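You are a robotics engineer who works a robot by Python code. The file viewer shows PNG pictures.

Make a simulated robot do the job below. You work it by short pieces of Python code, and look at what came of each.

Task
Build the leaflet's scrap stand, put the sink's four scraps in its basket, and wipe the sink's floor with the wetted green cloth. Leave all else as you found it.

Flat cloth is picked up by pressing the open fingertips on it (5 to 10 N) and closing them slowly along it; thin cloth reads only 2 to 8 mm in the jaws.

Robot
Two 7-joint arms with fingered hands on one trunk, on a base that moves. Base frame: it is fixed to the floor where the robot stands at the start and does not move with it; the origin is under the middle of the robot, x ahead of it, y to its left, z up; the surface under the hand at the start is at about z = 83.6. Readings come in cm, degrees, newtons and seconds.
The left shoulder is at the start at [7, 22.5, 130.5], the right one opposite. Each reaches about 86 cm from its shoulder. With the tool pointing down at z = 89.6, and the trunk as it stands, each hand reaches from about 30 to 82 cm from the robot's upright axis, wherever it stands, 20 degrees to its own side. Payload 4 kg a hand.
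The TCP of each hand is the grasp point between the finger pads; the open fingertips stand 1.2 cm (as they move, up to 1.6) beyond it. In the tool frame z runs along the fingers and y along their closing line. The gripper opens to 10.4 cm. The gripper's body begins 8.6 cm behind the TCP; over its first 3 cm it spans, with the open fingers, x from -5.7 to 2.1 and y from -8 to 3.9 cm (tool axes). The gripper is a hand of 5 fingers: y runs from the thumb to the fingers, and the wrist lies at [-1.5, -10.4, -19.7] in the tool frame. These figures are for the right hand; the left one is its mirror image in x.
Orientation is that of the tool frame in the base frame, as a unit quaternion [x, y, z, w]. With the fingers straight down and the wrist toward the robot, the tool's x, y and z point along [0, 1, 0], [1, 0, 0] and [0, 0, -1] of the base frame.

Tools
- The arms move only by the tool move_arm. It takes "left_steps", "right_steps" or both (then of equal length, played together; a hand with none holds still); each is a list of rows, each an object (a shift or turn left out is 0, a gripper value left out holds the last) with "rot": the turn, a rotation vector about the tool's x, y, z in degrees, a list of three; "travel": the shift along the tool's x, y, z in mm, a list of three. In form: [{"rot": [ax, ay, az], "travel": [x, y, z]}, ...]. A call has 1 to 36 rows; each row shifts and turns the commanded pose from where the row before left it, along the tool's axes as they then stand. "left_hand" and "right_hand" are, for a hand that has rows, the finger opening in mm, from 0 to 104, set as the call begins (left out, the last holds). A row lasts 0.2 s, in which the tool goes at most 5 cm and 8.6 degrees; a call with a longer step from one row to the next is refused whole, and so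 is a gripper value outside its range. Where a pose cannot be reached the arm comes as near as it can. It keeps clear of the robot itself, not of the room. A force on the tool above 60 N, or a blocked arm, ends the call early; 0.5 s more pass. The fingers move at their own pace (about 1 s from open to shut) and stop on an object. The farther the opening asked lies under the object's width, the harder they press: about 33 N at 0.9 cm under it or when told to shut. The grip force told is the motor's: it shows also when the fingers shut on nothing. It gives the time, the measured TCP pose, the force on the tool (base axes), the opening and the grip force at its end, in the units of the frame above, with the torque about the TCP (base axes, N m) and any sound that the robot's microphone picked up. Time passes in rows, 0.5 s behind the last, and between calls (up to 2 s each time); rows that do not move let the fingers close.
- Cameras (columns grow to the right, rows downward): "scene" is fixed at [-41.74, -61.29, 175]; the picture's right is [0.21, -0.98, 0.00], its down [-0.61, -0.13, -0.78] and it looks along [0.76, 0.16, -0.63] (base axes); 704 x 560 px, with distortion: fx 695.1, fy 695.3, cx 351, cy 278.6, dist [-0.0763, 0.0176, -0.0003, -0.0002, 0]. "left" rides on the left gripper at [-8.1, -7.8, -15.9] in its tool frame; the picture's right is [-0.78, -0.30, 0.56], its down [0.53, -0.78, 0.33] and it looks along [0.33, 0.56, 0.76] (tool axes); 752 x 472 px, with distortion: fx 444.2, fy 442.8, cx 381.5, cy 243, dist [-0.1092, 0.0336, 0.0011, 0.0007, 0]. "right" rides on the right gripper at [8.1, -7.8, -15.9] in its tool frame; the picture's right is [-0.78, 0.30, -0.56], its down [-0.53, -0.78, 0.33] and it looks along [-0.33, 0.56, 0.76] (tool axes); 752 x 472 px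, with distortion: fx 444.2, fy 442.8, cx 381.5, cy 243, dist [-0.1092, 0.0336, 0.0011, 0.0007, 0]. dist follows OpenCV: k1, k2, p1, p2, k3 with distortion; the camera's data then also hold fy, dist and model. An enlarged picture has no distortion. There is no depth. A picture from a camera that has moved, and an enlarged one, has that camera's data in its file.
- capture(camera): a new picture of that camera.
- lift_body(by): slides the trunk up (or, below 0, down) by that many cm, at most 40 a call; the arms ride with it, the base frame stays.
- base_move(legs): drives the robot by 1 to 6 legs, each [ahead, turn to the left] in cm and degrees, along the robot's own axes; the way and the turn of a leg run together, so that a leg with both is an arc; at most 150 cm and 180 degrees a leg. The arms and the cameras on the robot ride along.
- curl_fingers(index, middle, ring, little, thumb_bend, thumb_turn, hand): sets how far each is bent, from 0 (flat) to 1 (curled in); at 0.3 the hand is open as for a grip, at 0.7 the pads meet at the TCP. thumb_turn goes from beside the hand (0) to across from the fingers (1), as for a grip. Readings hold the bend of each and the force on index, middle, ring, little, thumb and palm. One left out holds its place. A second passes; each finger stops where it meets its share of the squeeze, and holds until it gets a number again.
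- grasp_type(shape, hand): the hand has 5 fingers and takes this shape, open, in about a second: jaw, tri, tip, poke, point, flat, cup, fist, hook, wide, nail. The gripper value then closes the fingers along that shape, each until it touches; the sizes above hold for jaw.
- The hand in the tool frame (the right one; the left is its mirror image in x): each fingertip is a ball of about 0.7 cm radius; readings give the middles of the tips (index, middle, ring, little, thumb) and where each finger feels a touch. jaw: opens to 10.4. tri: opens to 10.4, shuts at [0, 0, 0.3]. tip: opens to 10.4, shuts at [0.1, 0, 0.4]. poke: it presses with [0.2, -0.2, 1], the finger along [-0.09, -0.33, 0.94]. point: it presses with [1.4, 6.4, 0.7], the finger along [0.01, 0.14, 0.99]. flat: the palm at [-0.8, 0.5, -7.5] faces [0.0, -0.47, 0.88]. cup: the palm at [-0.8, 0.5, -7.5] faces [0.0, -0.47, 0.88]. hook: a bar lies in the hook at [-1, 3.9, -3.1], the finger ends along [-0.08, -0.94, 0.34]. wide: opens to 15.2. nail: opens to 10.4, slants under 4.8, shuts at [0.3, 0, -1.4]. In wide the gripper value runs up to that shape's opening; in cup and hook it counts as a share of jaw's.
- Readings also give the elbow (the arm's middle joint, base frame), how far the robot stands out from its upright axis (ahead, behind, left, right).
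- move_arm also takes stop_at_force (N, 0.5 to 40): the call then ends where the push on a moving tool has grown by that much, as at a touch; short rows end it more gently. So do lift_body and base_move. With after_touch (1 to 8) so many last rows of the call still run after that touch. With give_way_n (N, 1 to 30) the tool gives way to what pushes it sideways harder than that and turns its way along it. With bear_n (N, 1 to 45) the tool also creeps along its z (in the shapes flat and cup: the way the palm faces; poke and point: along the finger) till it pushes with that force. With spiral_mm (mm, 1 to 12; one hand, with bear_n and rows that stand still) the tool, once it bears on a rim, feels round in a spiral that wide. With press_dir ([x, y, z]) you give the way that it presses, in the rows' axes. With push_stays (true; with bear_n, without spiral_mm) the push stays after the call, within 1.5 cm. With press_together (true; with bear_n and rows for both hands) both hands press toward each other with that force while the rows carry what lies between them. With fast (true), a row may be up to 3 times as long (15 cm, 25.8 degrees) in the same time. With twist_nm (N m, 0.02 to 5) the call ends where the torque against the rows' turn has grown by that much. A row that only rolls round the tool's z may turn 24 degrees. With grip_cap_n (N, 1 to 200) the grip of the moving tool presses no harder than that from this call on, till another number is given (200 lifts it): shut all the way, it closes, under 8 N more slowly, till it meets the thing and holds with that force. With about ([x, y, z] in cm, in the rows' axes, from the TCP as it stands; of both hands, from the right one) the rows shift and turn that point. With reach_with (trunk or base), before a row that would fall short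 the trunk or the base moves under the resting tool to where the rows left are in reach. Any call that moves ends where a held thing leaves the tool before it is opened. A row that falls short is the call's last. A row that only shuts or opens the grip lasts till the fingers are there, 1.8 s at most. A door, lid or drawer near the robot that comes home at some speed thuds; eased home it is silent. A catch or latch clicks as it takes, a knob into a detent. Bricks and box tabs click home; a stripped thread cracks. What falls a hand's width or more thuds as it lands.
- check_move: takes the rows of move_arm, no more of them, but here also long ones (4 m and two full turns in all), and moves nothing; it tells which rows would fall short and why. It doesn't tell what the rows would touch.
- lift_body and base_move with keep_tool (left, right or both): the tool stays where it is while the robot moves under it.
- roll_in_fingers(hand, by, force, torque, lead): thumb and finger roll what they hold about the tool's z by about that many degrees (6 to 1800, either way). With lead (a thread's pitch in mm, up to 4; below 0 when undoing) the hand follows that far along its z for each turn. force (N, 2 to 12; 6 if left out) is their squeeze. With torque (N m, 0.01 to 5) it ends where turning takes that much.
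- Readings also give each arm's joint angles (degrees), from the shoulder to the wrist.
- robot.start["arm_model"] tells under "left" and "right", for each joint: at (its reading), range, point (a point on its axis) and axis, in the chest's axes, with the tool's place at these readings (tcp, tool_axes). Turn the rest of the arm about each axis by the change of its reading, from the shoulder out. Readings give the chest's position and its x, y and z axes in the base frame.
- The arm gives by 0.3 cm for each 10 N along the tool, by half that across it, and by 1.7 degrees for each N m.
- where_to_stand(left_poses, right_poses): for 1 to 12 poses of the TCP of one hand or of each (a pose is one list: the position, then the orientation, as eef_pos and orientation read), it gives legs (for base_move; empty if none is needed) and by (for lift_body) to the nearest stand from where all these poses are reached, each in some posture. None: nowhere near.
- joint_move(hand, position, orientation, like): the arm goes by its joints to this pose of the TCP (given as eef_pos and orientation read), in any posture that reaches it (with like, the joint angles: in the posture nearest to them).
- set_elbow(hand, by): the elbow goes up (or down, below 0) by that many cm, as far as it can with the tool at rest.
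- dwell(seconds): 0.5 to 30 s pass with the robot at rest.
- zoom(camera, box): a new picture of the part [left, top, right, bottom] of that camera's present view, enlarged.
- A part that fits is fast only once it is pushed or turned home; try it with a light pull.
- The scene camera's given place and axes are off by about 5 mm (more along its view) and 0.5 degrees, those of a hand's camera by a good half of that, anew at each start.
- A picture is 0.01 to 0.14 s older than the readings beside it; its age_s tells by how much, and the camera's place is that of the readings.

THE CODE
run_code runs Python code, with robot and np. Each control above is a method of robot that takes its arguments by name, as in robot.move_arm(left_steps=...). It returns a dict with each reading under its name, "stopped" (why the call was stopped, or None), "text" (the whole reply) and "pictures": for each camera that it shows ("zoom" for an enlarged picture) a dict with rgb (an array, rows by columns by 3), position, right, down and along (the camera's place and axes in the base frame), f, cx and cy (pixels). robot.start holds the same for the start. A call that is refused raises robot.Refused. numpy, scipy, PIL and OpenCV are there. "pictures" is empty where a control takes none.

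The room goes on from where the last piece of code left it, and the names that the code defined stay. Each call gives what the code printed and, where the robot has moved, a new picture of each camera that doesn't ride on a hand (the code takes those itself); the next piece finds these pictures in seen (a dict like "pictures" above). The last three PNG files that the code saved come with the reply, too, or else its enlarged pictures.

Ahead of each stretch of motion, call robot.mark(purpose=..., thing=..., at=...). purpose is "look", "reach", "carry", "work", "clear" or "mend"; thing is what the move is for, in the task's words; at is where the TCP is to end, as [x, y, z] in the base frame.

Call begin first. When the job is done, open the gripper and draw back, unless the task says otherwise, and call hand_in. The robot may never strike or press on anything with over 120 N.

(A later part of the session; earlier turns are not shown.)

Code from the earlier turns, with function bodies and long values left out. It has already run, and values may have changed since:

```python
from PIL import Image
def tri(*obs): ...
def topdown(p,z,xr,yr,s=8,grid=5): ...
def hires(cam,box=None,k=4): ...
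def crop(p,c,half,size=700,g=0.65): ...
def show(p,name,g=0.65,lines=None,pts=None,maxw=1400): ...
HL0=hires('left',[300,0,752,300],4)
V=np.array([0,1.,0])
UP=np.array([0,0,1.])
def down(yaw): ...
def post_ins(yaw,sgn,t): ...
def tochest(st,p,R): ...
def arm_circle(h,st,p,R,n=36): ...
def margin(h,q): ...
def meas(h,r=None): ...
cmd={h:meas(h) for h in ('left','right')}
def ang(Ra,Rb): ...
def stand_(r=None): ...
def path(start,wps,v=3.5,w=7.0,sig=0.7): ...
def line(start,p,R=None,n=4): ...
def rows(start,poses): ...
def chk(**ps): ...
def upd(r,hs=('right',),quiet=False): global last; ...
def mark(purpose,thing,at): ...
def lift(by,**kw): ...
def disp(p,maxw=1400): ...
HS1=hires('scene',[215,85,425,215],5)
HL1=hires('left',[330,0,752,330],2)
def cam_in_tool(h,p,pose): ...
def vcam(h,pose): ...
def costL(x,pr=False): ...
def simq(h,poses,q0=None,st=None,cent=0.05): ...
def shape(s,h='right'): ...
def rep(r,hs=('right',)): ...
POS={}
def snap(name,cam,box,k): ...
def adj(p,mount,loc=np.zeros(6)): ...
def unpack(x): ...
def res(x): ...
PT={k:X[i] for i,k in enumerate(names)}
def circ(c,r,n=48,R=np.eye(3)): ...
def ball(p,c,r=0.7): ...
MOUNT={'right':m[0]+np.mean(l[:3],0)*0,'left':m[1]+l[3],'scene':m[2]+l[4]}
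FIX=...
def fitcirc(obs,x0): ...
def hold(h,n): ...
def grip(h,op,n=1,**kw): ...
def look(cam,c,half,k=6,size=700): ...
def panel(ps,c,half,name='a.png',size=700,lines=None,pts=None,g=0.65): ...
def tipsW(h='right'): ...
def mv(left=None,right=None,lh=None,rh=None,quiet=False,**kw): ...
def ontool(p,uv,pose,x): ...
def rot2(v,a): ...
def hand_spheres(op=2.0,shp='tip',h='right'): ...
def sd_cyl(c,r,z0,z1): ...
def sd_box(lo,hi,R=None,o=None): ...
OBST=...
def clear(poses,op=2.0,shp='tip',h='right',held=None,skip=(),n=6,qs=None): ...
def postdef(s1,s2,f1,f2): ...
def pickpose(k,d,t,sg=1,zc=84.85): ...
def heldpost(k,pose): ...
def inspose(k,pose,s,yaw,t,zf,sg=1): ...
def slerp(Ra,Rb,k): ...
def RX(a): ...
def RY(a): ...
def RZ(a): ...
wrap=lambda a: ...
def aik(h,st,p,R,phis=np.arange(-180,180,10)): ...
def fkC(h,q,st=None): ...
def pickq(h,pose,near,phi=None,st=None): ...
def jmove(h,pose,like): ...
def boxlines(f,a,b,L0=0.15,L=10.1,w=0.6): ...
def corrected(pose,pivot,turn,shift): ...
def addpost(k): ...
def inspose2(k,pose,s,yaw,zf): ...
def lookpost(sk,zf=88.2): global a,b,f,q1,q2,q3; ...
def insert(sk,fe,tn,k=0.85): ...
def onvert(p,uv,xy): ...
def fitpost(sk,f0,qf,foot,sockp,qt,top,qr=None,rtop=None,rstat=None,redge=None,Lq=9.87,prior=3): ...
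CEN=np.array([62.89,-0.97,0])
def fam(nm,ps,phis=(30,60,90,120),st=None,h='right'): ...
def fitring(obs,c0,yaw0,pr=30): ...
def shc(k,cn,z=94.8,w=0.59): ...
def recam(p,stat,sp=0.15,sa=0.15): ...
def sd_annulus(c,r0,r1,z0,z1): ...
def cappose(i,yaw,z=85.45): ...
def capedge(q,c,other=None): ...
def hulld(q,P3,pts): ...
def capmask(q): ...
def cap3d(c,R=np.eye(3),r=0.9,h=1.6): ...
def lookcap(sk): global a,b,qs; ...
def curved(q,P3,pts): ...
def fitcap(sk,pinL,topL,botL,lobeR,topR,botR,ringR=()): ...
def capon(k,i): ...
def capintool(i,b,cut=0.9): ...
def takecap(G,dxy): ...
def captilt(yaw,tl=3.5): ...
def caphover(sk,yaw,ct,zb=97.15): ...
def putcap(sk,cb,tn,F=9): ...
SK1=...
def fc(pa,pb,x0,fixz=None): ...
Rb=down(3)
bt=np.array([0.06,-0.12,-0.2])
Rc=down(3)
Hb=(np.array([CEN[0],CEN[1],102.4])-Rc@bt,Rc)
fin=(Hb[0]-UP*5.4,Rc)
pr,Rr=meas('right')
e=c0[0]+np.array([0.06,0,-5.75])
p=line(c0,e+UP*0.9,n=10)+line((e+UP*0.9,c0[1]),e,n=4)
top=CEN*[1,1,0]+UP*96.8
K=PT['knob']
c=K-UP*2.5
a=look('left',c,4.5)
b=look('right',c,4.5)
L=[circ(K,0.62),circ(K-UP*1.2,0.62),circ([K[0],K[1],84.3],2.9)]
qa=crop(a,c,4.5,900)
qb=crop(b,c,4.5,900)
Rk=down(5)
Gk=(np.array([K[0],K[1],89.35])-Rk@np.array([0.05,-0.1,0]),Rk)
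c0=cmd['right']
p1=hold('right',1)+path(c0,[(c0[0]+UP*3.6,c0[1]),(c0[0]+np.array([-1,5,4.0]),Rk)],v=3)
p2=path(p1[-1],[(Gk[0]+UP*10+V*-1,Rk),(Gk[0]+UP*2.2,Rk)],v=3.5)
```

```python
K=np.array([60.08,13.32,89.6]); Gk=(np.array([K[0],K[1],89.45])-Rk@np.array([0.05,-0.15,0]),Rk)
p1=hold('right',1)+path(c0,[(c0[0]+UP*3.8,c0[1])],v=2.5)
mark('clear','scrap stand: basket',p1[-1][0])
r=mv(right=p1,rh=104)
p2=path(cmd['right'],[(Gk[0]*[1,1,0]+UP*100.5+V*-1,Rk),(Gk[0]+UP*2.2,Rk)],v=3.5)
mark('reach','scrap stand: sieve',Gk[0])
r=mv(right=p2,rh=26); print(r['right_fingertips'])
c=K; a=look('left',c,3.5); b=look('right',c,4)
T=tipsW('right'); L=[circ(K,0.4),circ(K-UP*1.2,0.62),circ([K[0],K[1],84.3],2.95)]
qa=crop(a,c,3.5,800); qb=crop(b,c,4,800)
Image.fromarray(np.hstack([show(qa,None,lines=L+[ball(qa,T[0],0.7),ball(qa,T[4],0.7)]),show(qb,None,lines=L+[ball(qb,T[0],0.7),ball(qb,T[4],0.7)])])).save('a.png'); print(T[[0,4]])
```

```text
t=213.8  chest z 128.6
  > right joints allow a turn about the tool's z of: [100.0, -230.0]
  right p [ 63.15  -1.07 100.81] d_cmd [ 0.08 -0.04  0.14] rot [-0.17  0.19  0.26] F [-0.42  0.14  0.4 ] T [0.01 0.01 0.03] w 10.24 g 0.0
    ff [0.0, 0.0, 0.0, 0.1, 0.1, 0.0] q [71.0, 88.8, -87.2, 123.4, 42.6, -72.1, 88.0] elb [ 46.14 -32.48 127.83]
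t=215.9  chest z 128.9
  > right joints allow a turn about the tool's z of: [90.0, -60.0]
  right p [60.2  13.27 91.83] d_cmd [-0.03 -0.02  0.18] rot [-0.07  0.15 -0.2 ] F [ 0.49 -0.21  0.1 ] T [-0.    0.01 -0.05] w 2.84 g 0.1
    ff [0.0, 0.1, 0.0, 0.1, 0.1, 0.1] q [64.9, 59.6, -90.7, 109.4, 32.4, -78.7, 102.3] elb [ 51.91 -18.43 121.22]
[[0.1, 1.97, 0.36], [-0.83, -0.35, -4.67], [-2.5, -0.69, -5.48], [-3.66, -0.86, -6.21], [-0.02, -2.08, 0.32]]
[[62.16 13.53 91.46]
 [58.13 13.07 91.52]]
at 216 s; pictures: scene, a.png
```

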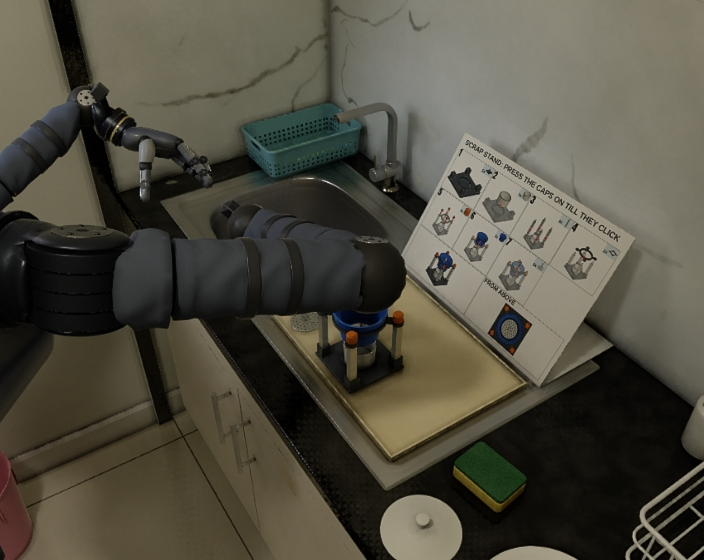

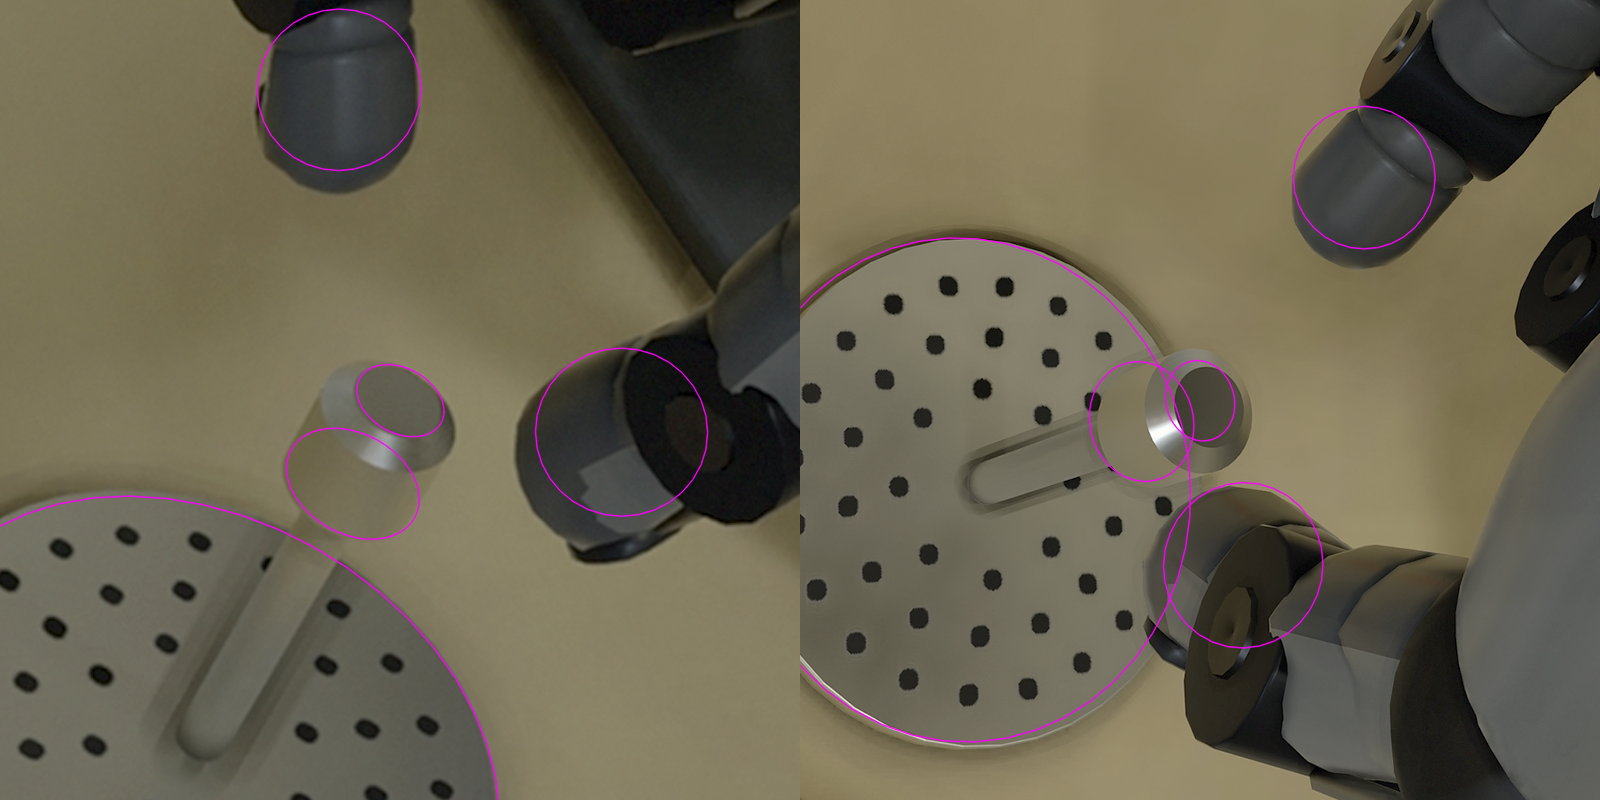

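```python
g=Gk[0]+np.array([0.0,0.0,-0.08])
r=mv(right=line(cmd['right'],g+UP*0.3,n=2)+[(g,Rk)])
r=grip('right',0,n=3,grip_cap_n=7); print(r['right_fingertips'])
a=look('left',K-UP*2,4.5); b=look('right',K-UP*2,5)
qa=crop(a,K-UP*2,4.5,800); qb=crop(b,K-UP*2,5,800)
Image.fromarray(np.hstack([show(qa,None,lines=L),show(qb,None,lines=L)])).save('a.png')
pr,Rr=meas('right'); kt=Rr.T@(K+UP*0.15-pr); print('knob top in tool',kt)
```

```text
t=216.9  chest z 128.9
  > right joints allow a turn about the tool's z of: [100.0, -60.0]
  right p [60.28 13.34 89.61] d_cmd [0.05 0.06 0.24] rot [-0.14  0.29 -0.2 ] F [ 0.35 -0.35 -0.4 ] T [-0.03 -0.    0.01] w 2.8 g 0.0
    ff [0.0, 0.1, 0.1, 0.1, 0.1, 0.1] q [62.5, 58.3, -91.2, 106.8, 30.3, -76.6, 103.5] elb [ 51.98 -18.17 119.73]
t=218.8  chest z 128.9
  > left_mean force: [0.11, 0.12, -0.04]
  > right_mean force: [-0.06, 0.13, -0.02]
  > right_touch: [[0.12, 0.62, 0.28], -, -, -, [-0.04, -0.63, 0.14]]
  > right joints allow a turn about the tool's z of: [100.0, -60.0]
  right p [60.29 13.34 89.63] d_cmd [0.05 0.05 0.26] rot [-0.07  0.15 -0.2 ] F [0.07 0.78 0.5 ] T [-0.01 -0.01  0.01] w 1.24 g 6.9
    ff [5.8, 0.0, 0.0, 0.0, 5.7, 0.0] q [62.5, 58.3, -91.2, 106.9, 30.2, -76.6, 103.5] elb [ 51.89 -18.09 120.26]
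[[0.05, 1.05, 0.3], [-0.9, -0.31, -5.28], [-2.5, -0.67, -6.1], [-3.54, -0.72, -6.72], [0.05, -1.14, 0.16]]
knob top in tool [ 0.   -0.21 -0.12]
at 219 s; pictures: scene, a.png
```

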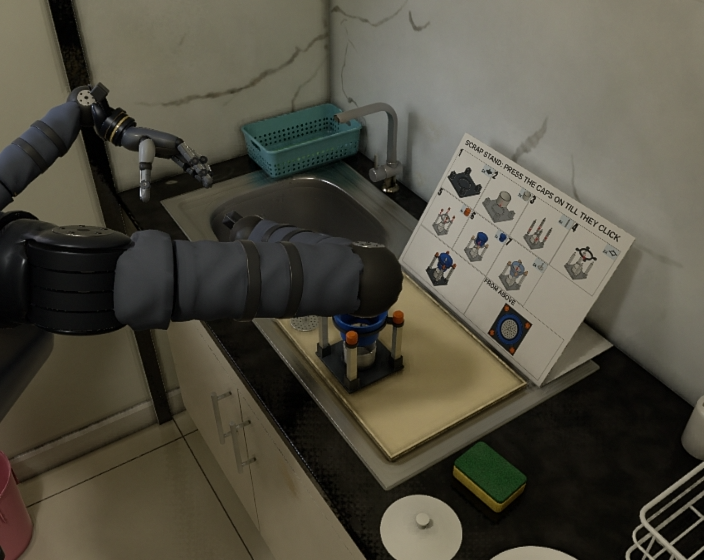

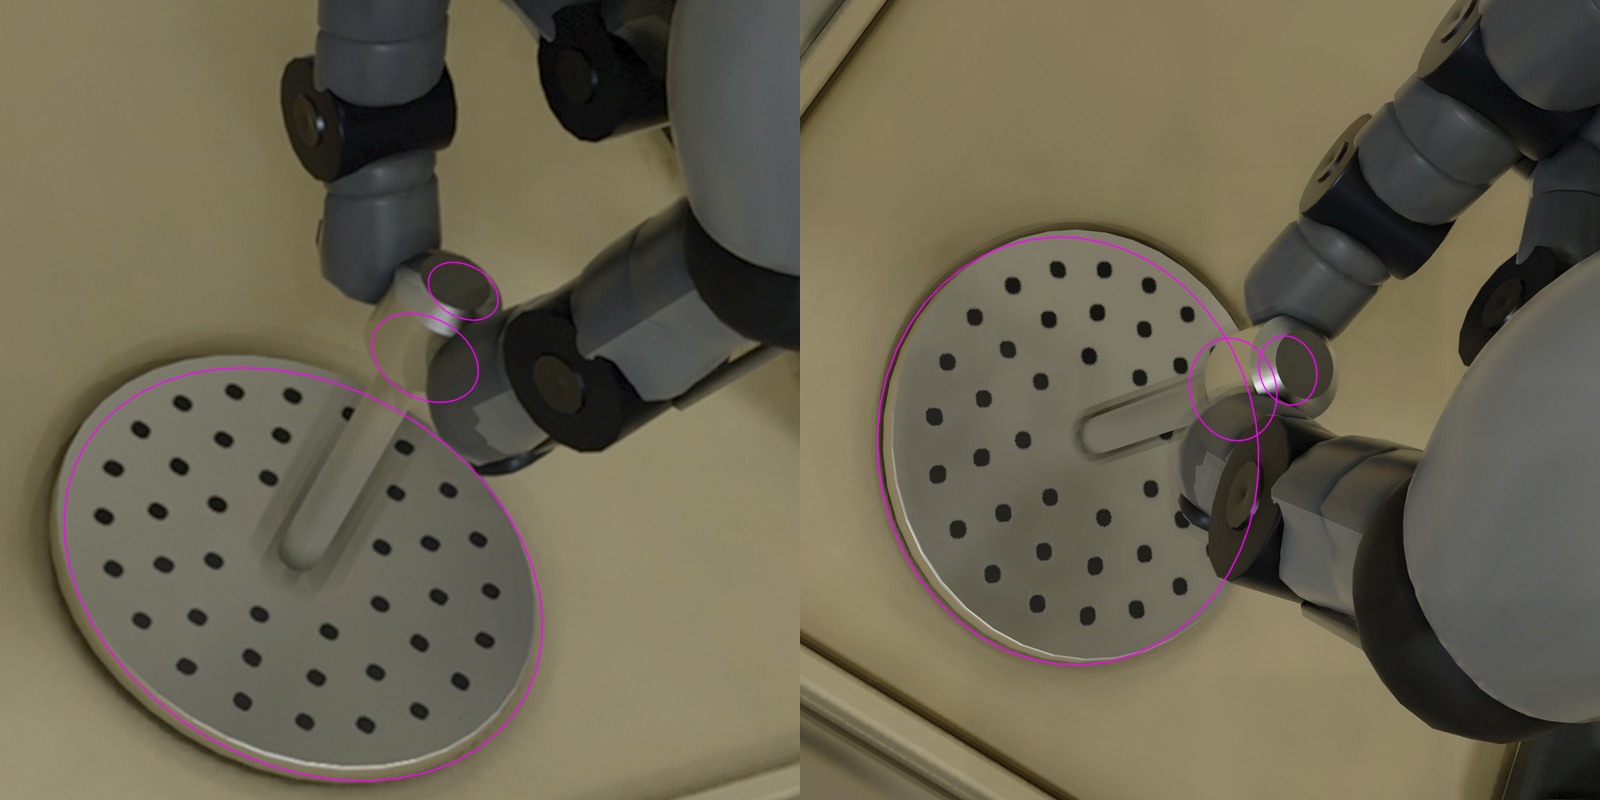

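```python
kt=np.array([0.03,-0.1,-0.12])
Hs=(np.array([CEN[0],CEN[1],102.6])-Rk@kt,Rk)
c0=cmd['right']
p=[(c0[0]+UP*0.5,Rk)]
p+=path(p[-1],[(c0[0]+UP*12.8,Rk),(np.array([60.9,10.2,104.9]),Rk),(Hs[0]+UP*2.4,Rk),Hs],v=3.3)
sp=np.vstack([circ([kt[0],kt[1],5.5],2.95,24),circ([kt[0],kt[1],5.1],2.95,24)])
t=chk(right=p+[(Hs[0]-UP*6,Rk)])['text']; print(t); cl=clear(p[2:],1.2,'tip','right',held=(sp,0.05),skip=('sieve','sievedisc')); print(cl)
print(simq('right',p,cent=0.02)[[0,4,5,6,7,-2,-1]])
if t.startswith('every') and cl[0][1][0]>0.8:
    mark('carry','scrap stand: sieve',Hs[0]-UP*5.6)
    r=mv(right=p)
    c=CEN*[1,1,0]+UP*98.5; a=look('left',c,6.5); b=look('right',c,7)
    pr,Rr=meas('right'); top=pr+Rr@kt-UP*0.15
    qa=crop(a,c,6.5,900); qb=crop(b,c,7,900)
    L=[circ(top,0.4),circ(top-UP*5.3,2.95),(circ(CEN*[1,1,0]+UP*96.9,4.66),(0,255,0))]
    Image.fromarray(np.hstack([show(qa,None,lines=L),show(qb,None,lines=L)])).save('a.png'); print(top,CEN)
```

```text
every row is in reach
right fingertips at the last pose, as now bent (base frame): [[44.7, -45.9, 96.2], [43.0, -45.8, 101.8], [41.7, -46.7, 102.6], [41.0, -47.6, 103.2], [43.0, -44.6, 96.3]]
[('basket', (1.19, 'held', 9)), ('ringtop', (1.64, 'held', 10)), ('pinFL', (2.14, 'held', 7)), ('rimF', (2.38, 'held', 0)), ('counter', (2.54, 'held', 0)), ('pinBL', (2.62, 'held', 7))]
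[[ 60.74  58.68 -88.71 107.14  29.67 -76.95 102.3    0.  ]
 [ 63.22  62.29 -77.8  114.57  36.97 -86.65  94.69   0.  ]
 [ 65.47  63.92 -75.3  116.67  40.23 -89.4   92.45   0.  ]
 [ 66.73  67.59 -73.24 119.05  43.06 -90.06  90.18   0.  ]
 [ 66.27  73.08 -71.76 121.41  44.92 -88.07  88.04   0.  ]
 [ 57.55  90.25 -70.51 124.33  45.18 -72.3   84.36   0.  ]
 [ 56.2   90.2  -69.85 124.19  44.67 -71.84  84.71   0.  ]]
t=221.9  chest z 128.8
  > right_touch: [[0.11, 0.57, 0.37], -, -, -, [0.04, -0.64, 0.31]]
  > right joints allow a turn about the tool's z of: [100.0, -230.0]
  right p [ 63.04  -1.05 102.73] d_cmd [ 0.05 -0.06  0.25] rot [ 0.15  0.07 -0.2 ] F [ 0.35 -0.49 -1.  ] T [-0.01  0.01  0.01] w 1.17 g 6.8
    ff [5.3, 0.0, 0.0, 0.0, 5.3, 0.0] q [70.2, 90.3, -82.9, 124.6, 45.3, -72.7, 84.4] elb [ 45.52 -32.92 128.23]
[ 62.94  -1.03 102.7 ] [62.89 -0.97  0.  ]
at 222 s; pictures: scene, a.png
```

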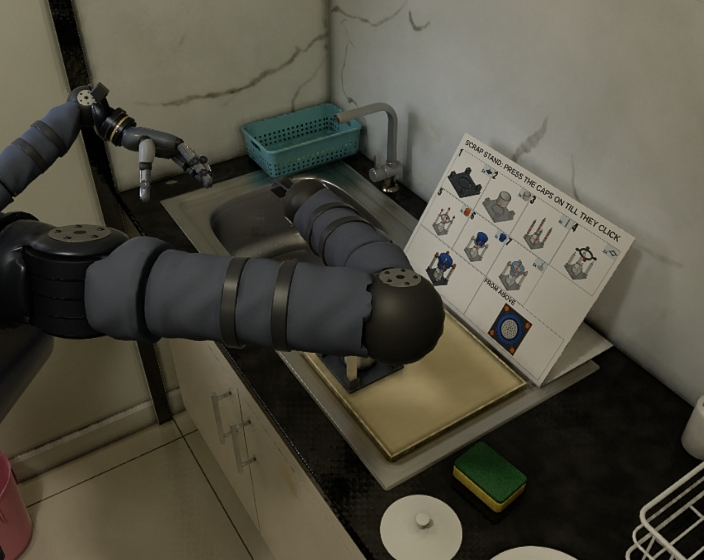

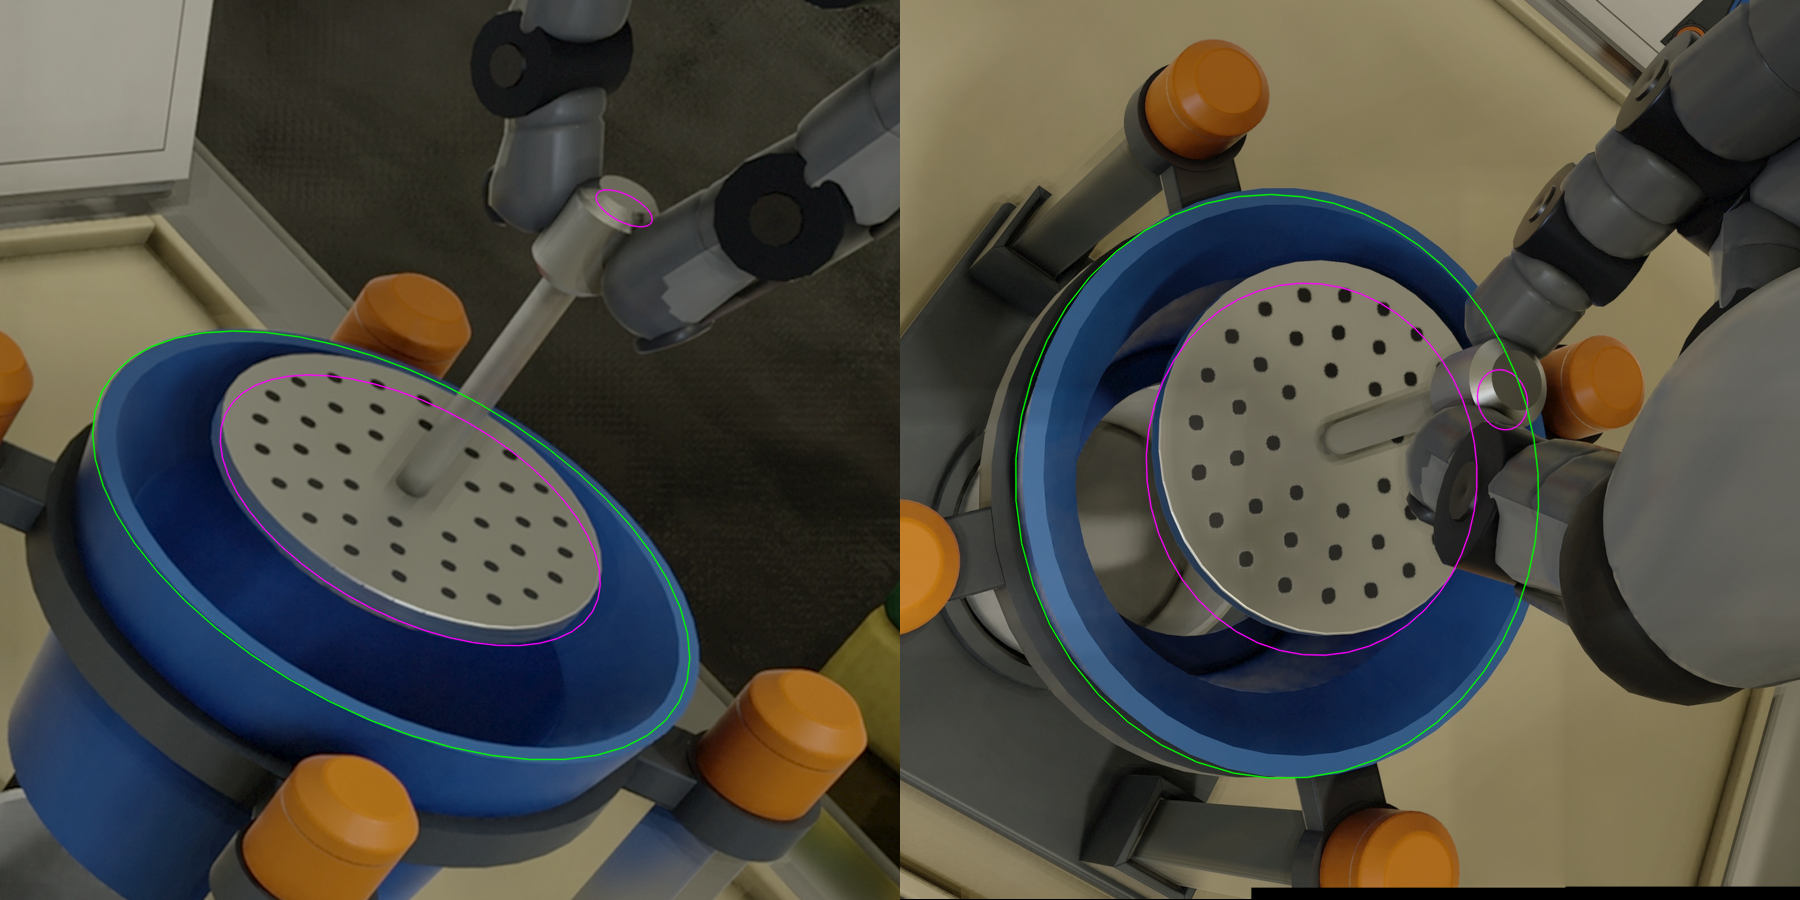

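```python
d=fc([(224,420),(250,372),(320,353),(420,382),(520,450),(590,530),(600,580),(540,628),(440,614),(300,545),(240,475)],[(260,430),(285,335),(350,278),(420,260),(500,285),(560,345),(275,520),(330,590),(430,633),(500,625)],[63,-1,97.4,2.95])
bb=fc([(92,420),(130,355),(235,327),(500,415),(660,555),(698,650),(660,735),(560,762),(300,680),(150,545)],[(122,470),(165,310),(260,215),(380,188),(500,220),(140,590),(230,720),(390,780),(540,725)],[63,-1,96.9,4.66])
sh=np.r_[bb[:2]-d[:2],0]; print(sh)
c0=cmd['right']
assert np.linalg.norm(sh)<0.5
p=line(c0,c0[0]+sh-UP*3,n=6); p+=line(p[-1],c0[0]+sh-UP*5.2,n=5); p+=line(p[-1],c0[0]+sh-UP*6.6,n=6)
r=mv(right=p,stop_at_force=3)
c=CEN*[1,1,0]+UP*94.5; a=look('left',c,6.5); b=look('right',c,7)
qa=crop(a,c,6.5,900); qb=crop(b,c,7,900)
L=[(circ(bb[:3],4.66),(0,255,0)),circ([bb[0],bb[1],91.75],2.95)]
Image.fromarray(np.hstack([show(qa,None,lines=L,g=0.5),show(qb,None,lines=L,g=0.5)])).save('a.png')
```

```text
[63.22 -1.05 97.58  2.96] rms 5.4
[62.94 -1.06 96.93  4.72] rms 3.8
[-0.27 -0.01  0.  ]
t=225.2 STOPPED: stopped in row 14 (right hand): the force on the tool changed by as much as was asked; the commanded pose now lies on the row's line, as far along as the tool got chest z 128.8
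  > right_touch: [[0.1, 0.74, 0.26], -, -, -, [-0.03, -0.53, 0.23]]
  > right joints allow a turn about the tool's z of: [100.0, -50.0]
  > stopped in row 14 (right hand): the force on the tool changed by as much as was asked; the commanded pose now lies on the row's line, as far along as the tool got
  right p [62.56 -1.05 97.17] d_cmd [-0.16 -0.05  0.  ] rot [ 0.04  0.11 -0.2 ] F [-0.28  0.57  0.1 ] T [0.01 0.   0.01] w 1.16 g 7.2
    ff [5.6, 0.1, 0.1, 0.0, 5.6, 0.1] q [63.9, 87.4, -87.0, 122.1, 36.9, -67.4, 91.5] elb [ 46.27 -32.05 127.3 ]
at 225 s; pictures: scene, a.png
```

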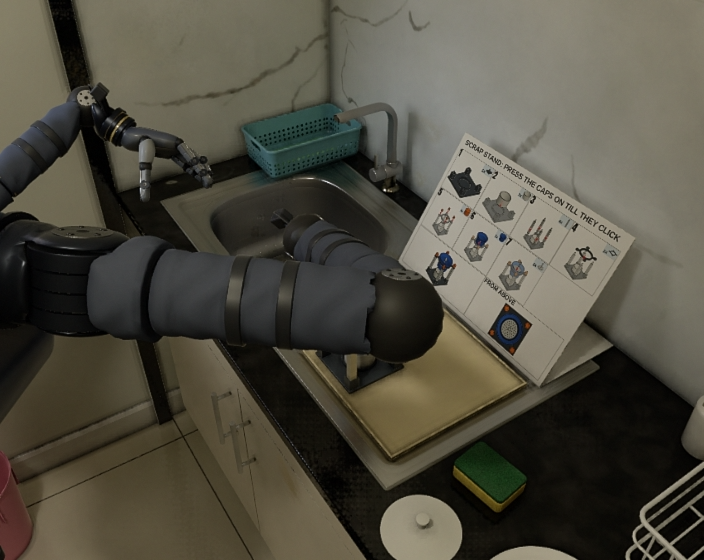

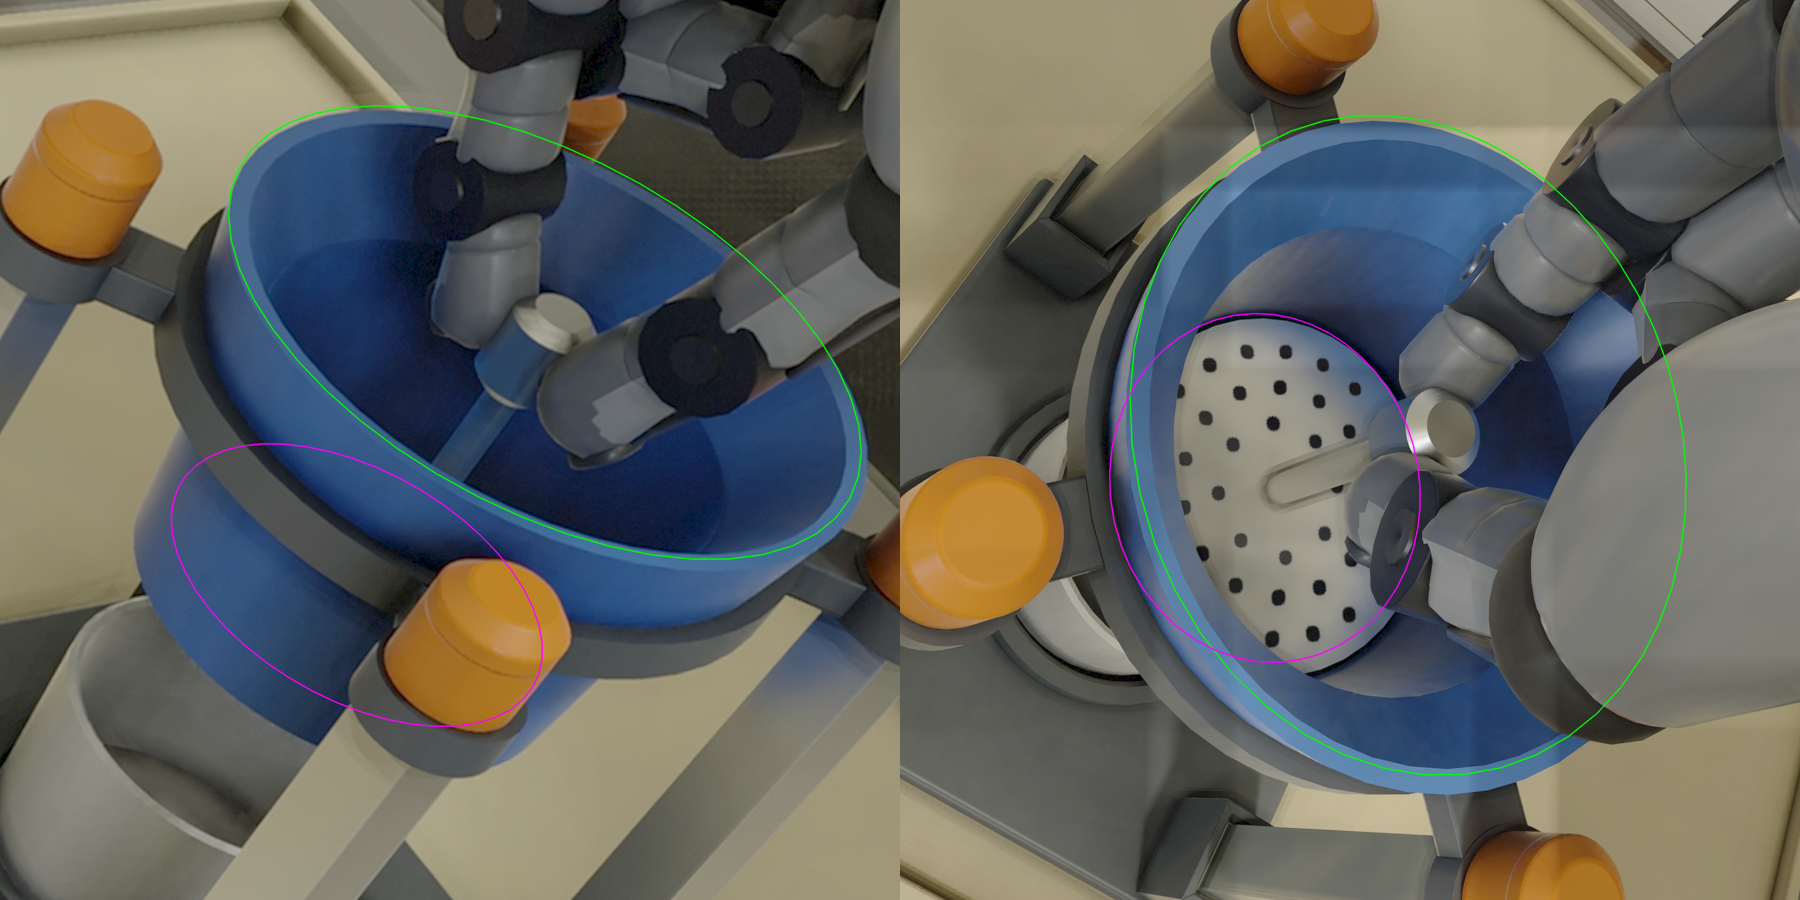

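```python
for n in ['SK1','HL0','HL1','HS0','HS1','HS2']:
    p=globals()[n]; print(n,p['rgb'].shape,p['position'],p['along'],p['f'])
show(SK1,'a.png'); show(HL0,'b.png'); show(HL1,'c.png')
```

```text
SK1 (991, 1389, 3) [ 59.06  21.89 103.73] [ 0.58 -0.29 -0.76] 1332.6
HL0 (1318, 1971, 3) [ 43.82  31.06 120.95] [ 0.16  0.63 -0.76] 1776.8
HL1 (717, 922, 3) [ 43.85  30.93 112.22] [ 0.16  0.63 -0.76] 888.4
HS0 (1165, 1465, 3) [ 13.82 -72.85 175.  ] [ 0.43  0.65 -0.63] 3475.5
HS1 (657, 1059, 3) [ 13.82 -72.85 175.  ] [ 0.43  0.65 -0.63] 3475.5
HS2 (1165, 1465, 3) [ 13.82 -72.85 175.  ] [ 0.43  0.65 -0.63] 3475.5
at 225 s; pictures: a.png, b.png, c.png
```

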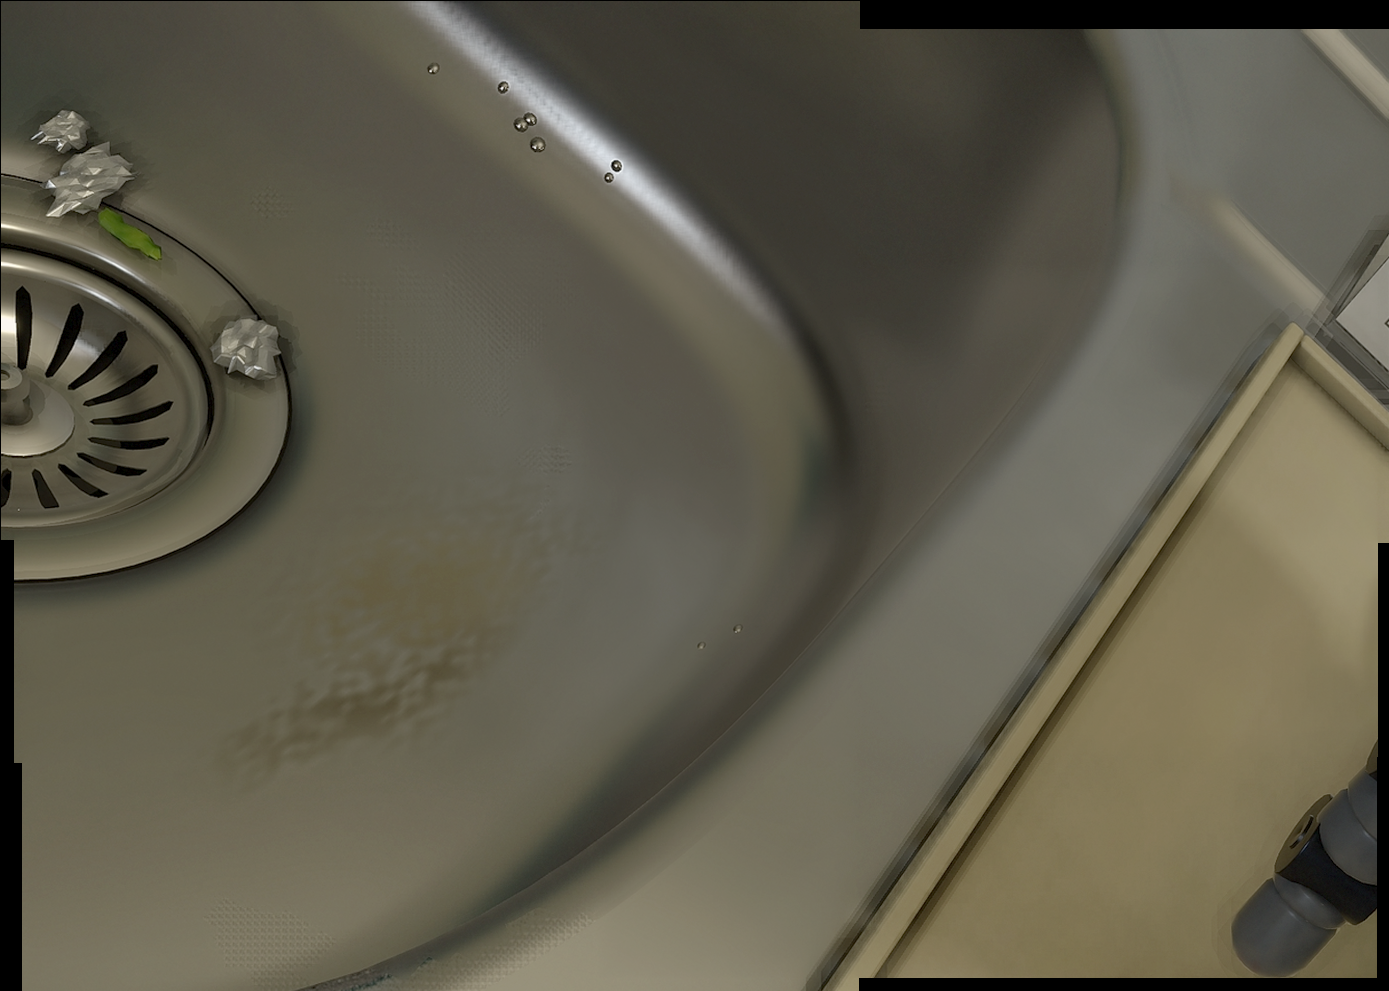

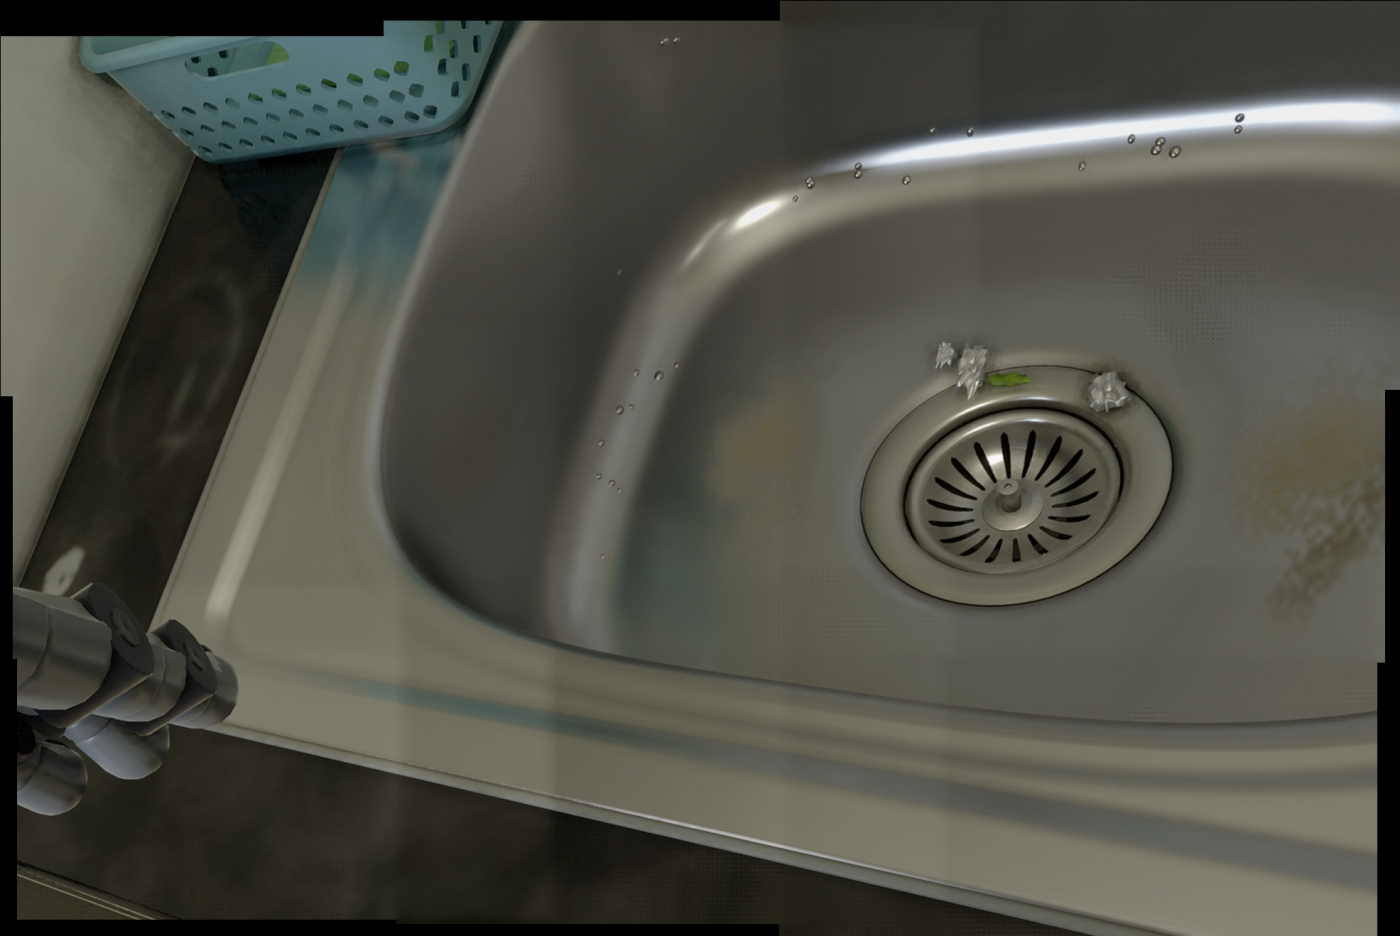

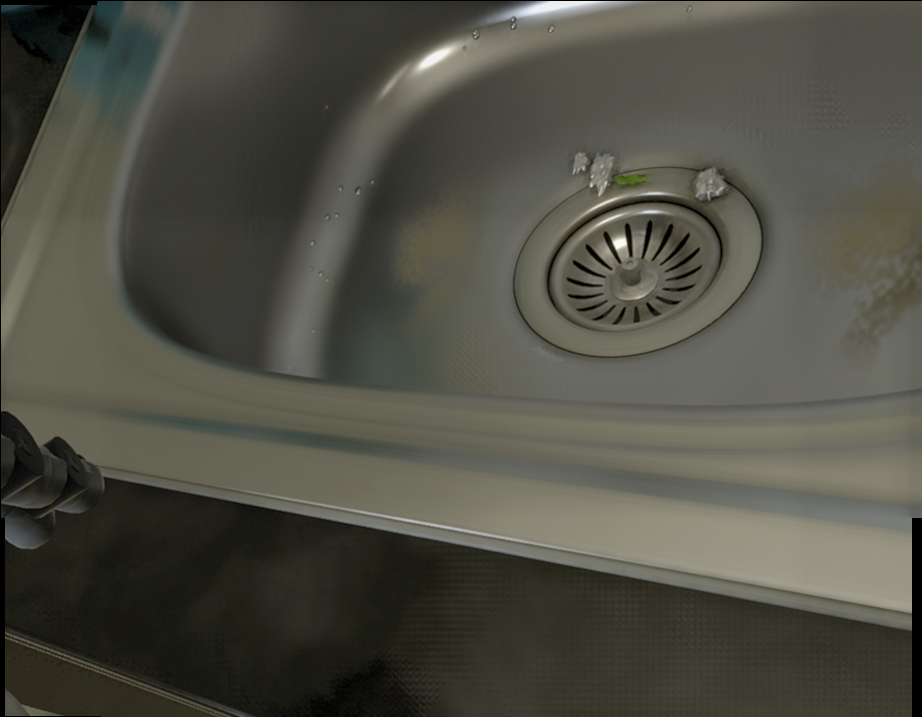

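```python
print(MOUNT)
A1=adj(SK1,MOUNT['right']); A2=adj(HL0,MOUNT['left']); A3=adj(HL1,MOUNT['left']); s=1971/1400
for nm,p1,p2,p3 in [('small',(62,131),(945,354),(581,162)),('big',(90,180),(972,367),(602,171)),('green',(130,233),(1009,379),(631,179)),('ball',(247,348),(1108,391),(709,183)),('drainknob',(5,375),(1008,486),(631,262)),('drop1',(433,68),(1082,166),(689,9)),('drop2',(538,144),(1175,152),None),('drop3',(616,166),(1240,118),None)]:
    obs=[(A1,*p1),(A2,p2[0]*s,p2[1]*s)]+([(A3,*p3)] if p3 else [])
    try: print(nm,tri(*obs))
    except Exception as e: print(e); break
show(HS1,'a.png'); 
b=hires('scene',[190,160,420,290],5); SS=adj(b,MOUNT['scene']); show(SS,'b.png')
```

```text
{'right': array([-0.16,  0.04,  0.05,  0.14, -0.04,  0.03]), 'left': array([ 0.03, -0.06, -0.1 , -0.25,  0.09,  0.08]), 'scene': array([ 0.48, -0.24,  0.02, -0.87, -0.03,  0.05])}
small (array([81.05, 46.42, 64.83]), [0.09, 0.05, 0.1])
big (array([80.47, 45.2 , 64.62]), [0.08, 0.04, 0.08])
green (array([79.85, 43.59, 64.61]), [0.13, 0.04, 0.11])
ball (array([79.09, 39.69, 64.77]), [0.06, 0.03, 0.06])
drainknob (array([74.91, 42.58, 63.94]), [0.09, 0.07, 0.09])
drop1 (array([89.93, 42.79, 65.82]), [0.12, 0.05, 0.1])
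drop2 (array([90.13, 39.42, 65.96]), [0.1, 0.1])
drop3 (array([90.84, 37.33, 66.72]), [0.09, 0.09])
at 225 s; pictures: a.png, b.png
```

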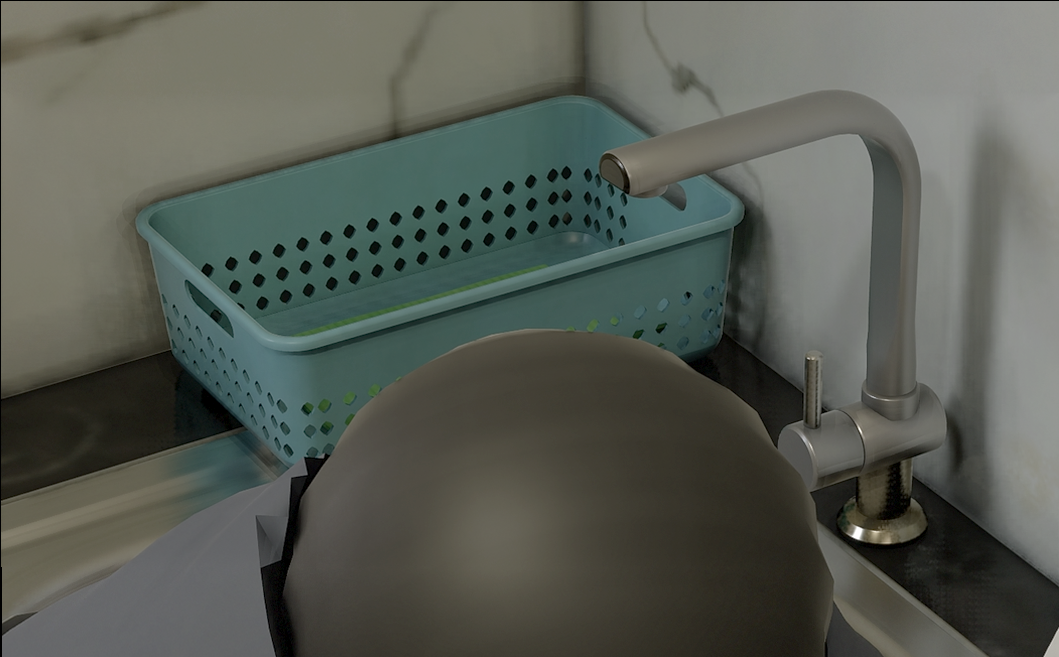

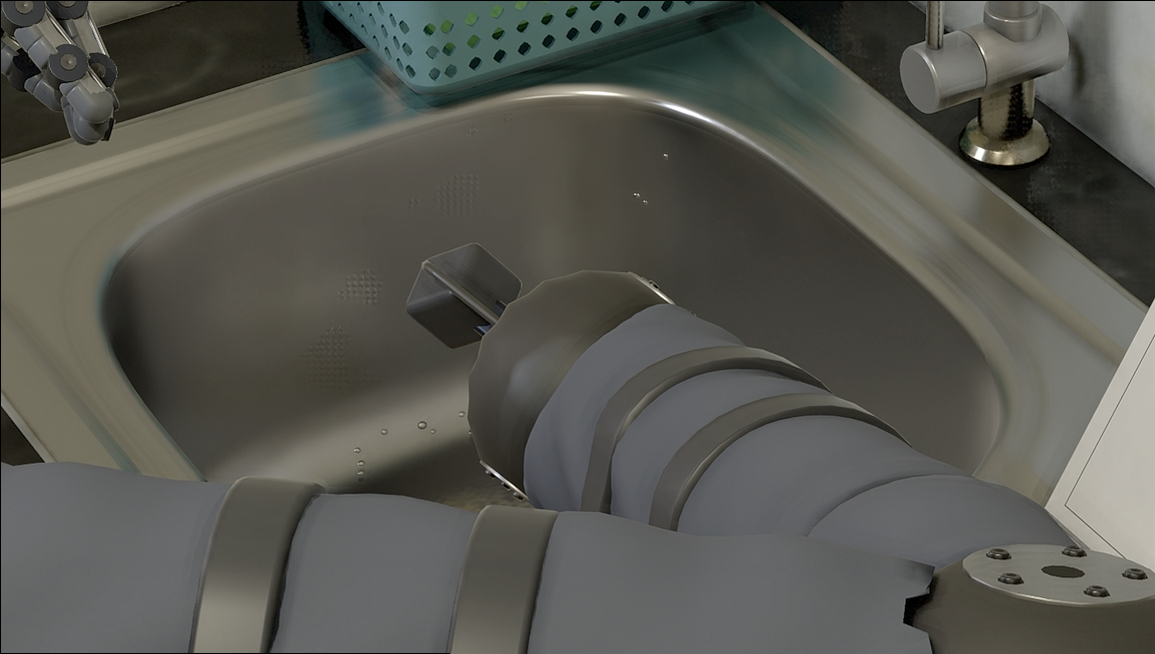

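```python
im1=topdown(A2,83.7,(45,110),(15,85),s=9); im2=topdown(SS,83.7,(45,110),(15,85),s=9); im3=topdown(A1,83.7,(45,110),(15,85),s=9)
Image.fromarray(np.hstack([im1,im2,im3])).save('a.png')
im1=topdown(A2,64.5,(55,98),(20,65),s=20); im3=topdown(A1,64.5,(55,98),(20,65),s=20)
Image.fromarray(np.hstack([im1,im3])).save('b.png')
print([ (k,v['position']) for k,v in POS.items()]); print(list(FIX.keys()))
```

```text
[('L2', array([ 38.87,  41.25, 117.54])), ('R2', array([ 55.06, -17.34, 109.84])), ('S2', array([ 13.82, -72.85, 175.  ])), ('SK1', array([ 59.06,  21.89, 103.73]))]
['A0', 'A1', 'A2', 'AL', 'AS']
at 225 s; pictures: a.png, b.png
```

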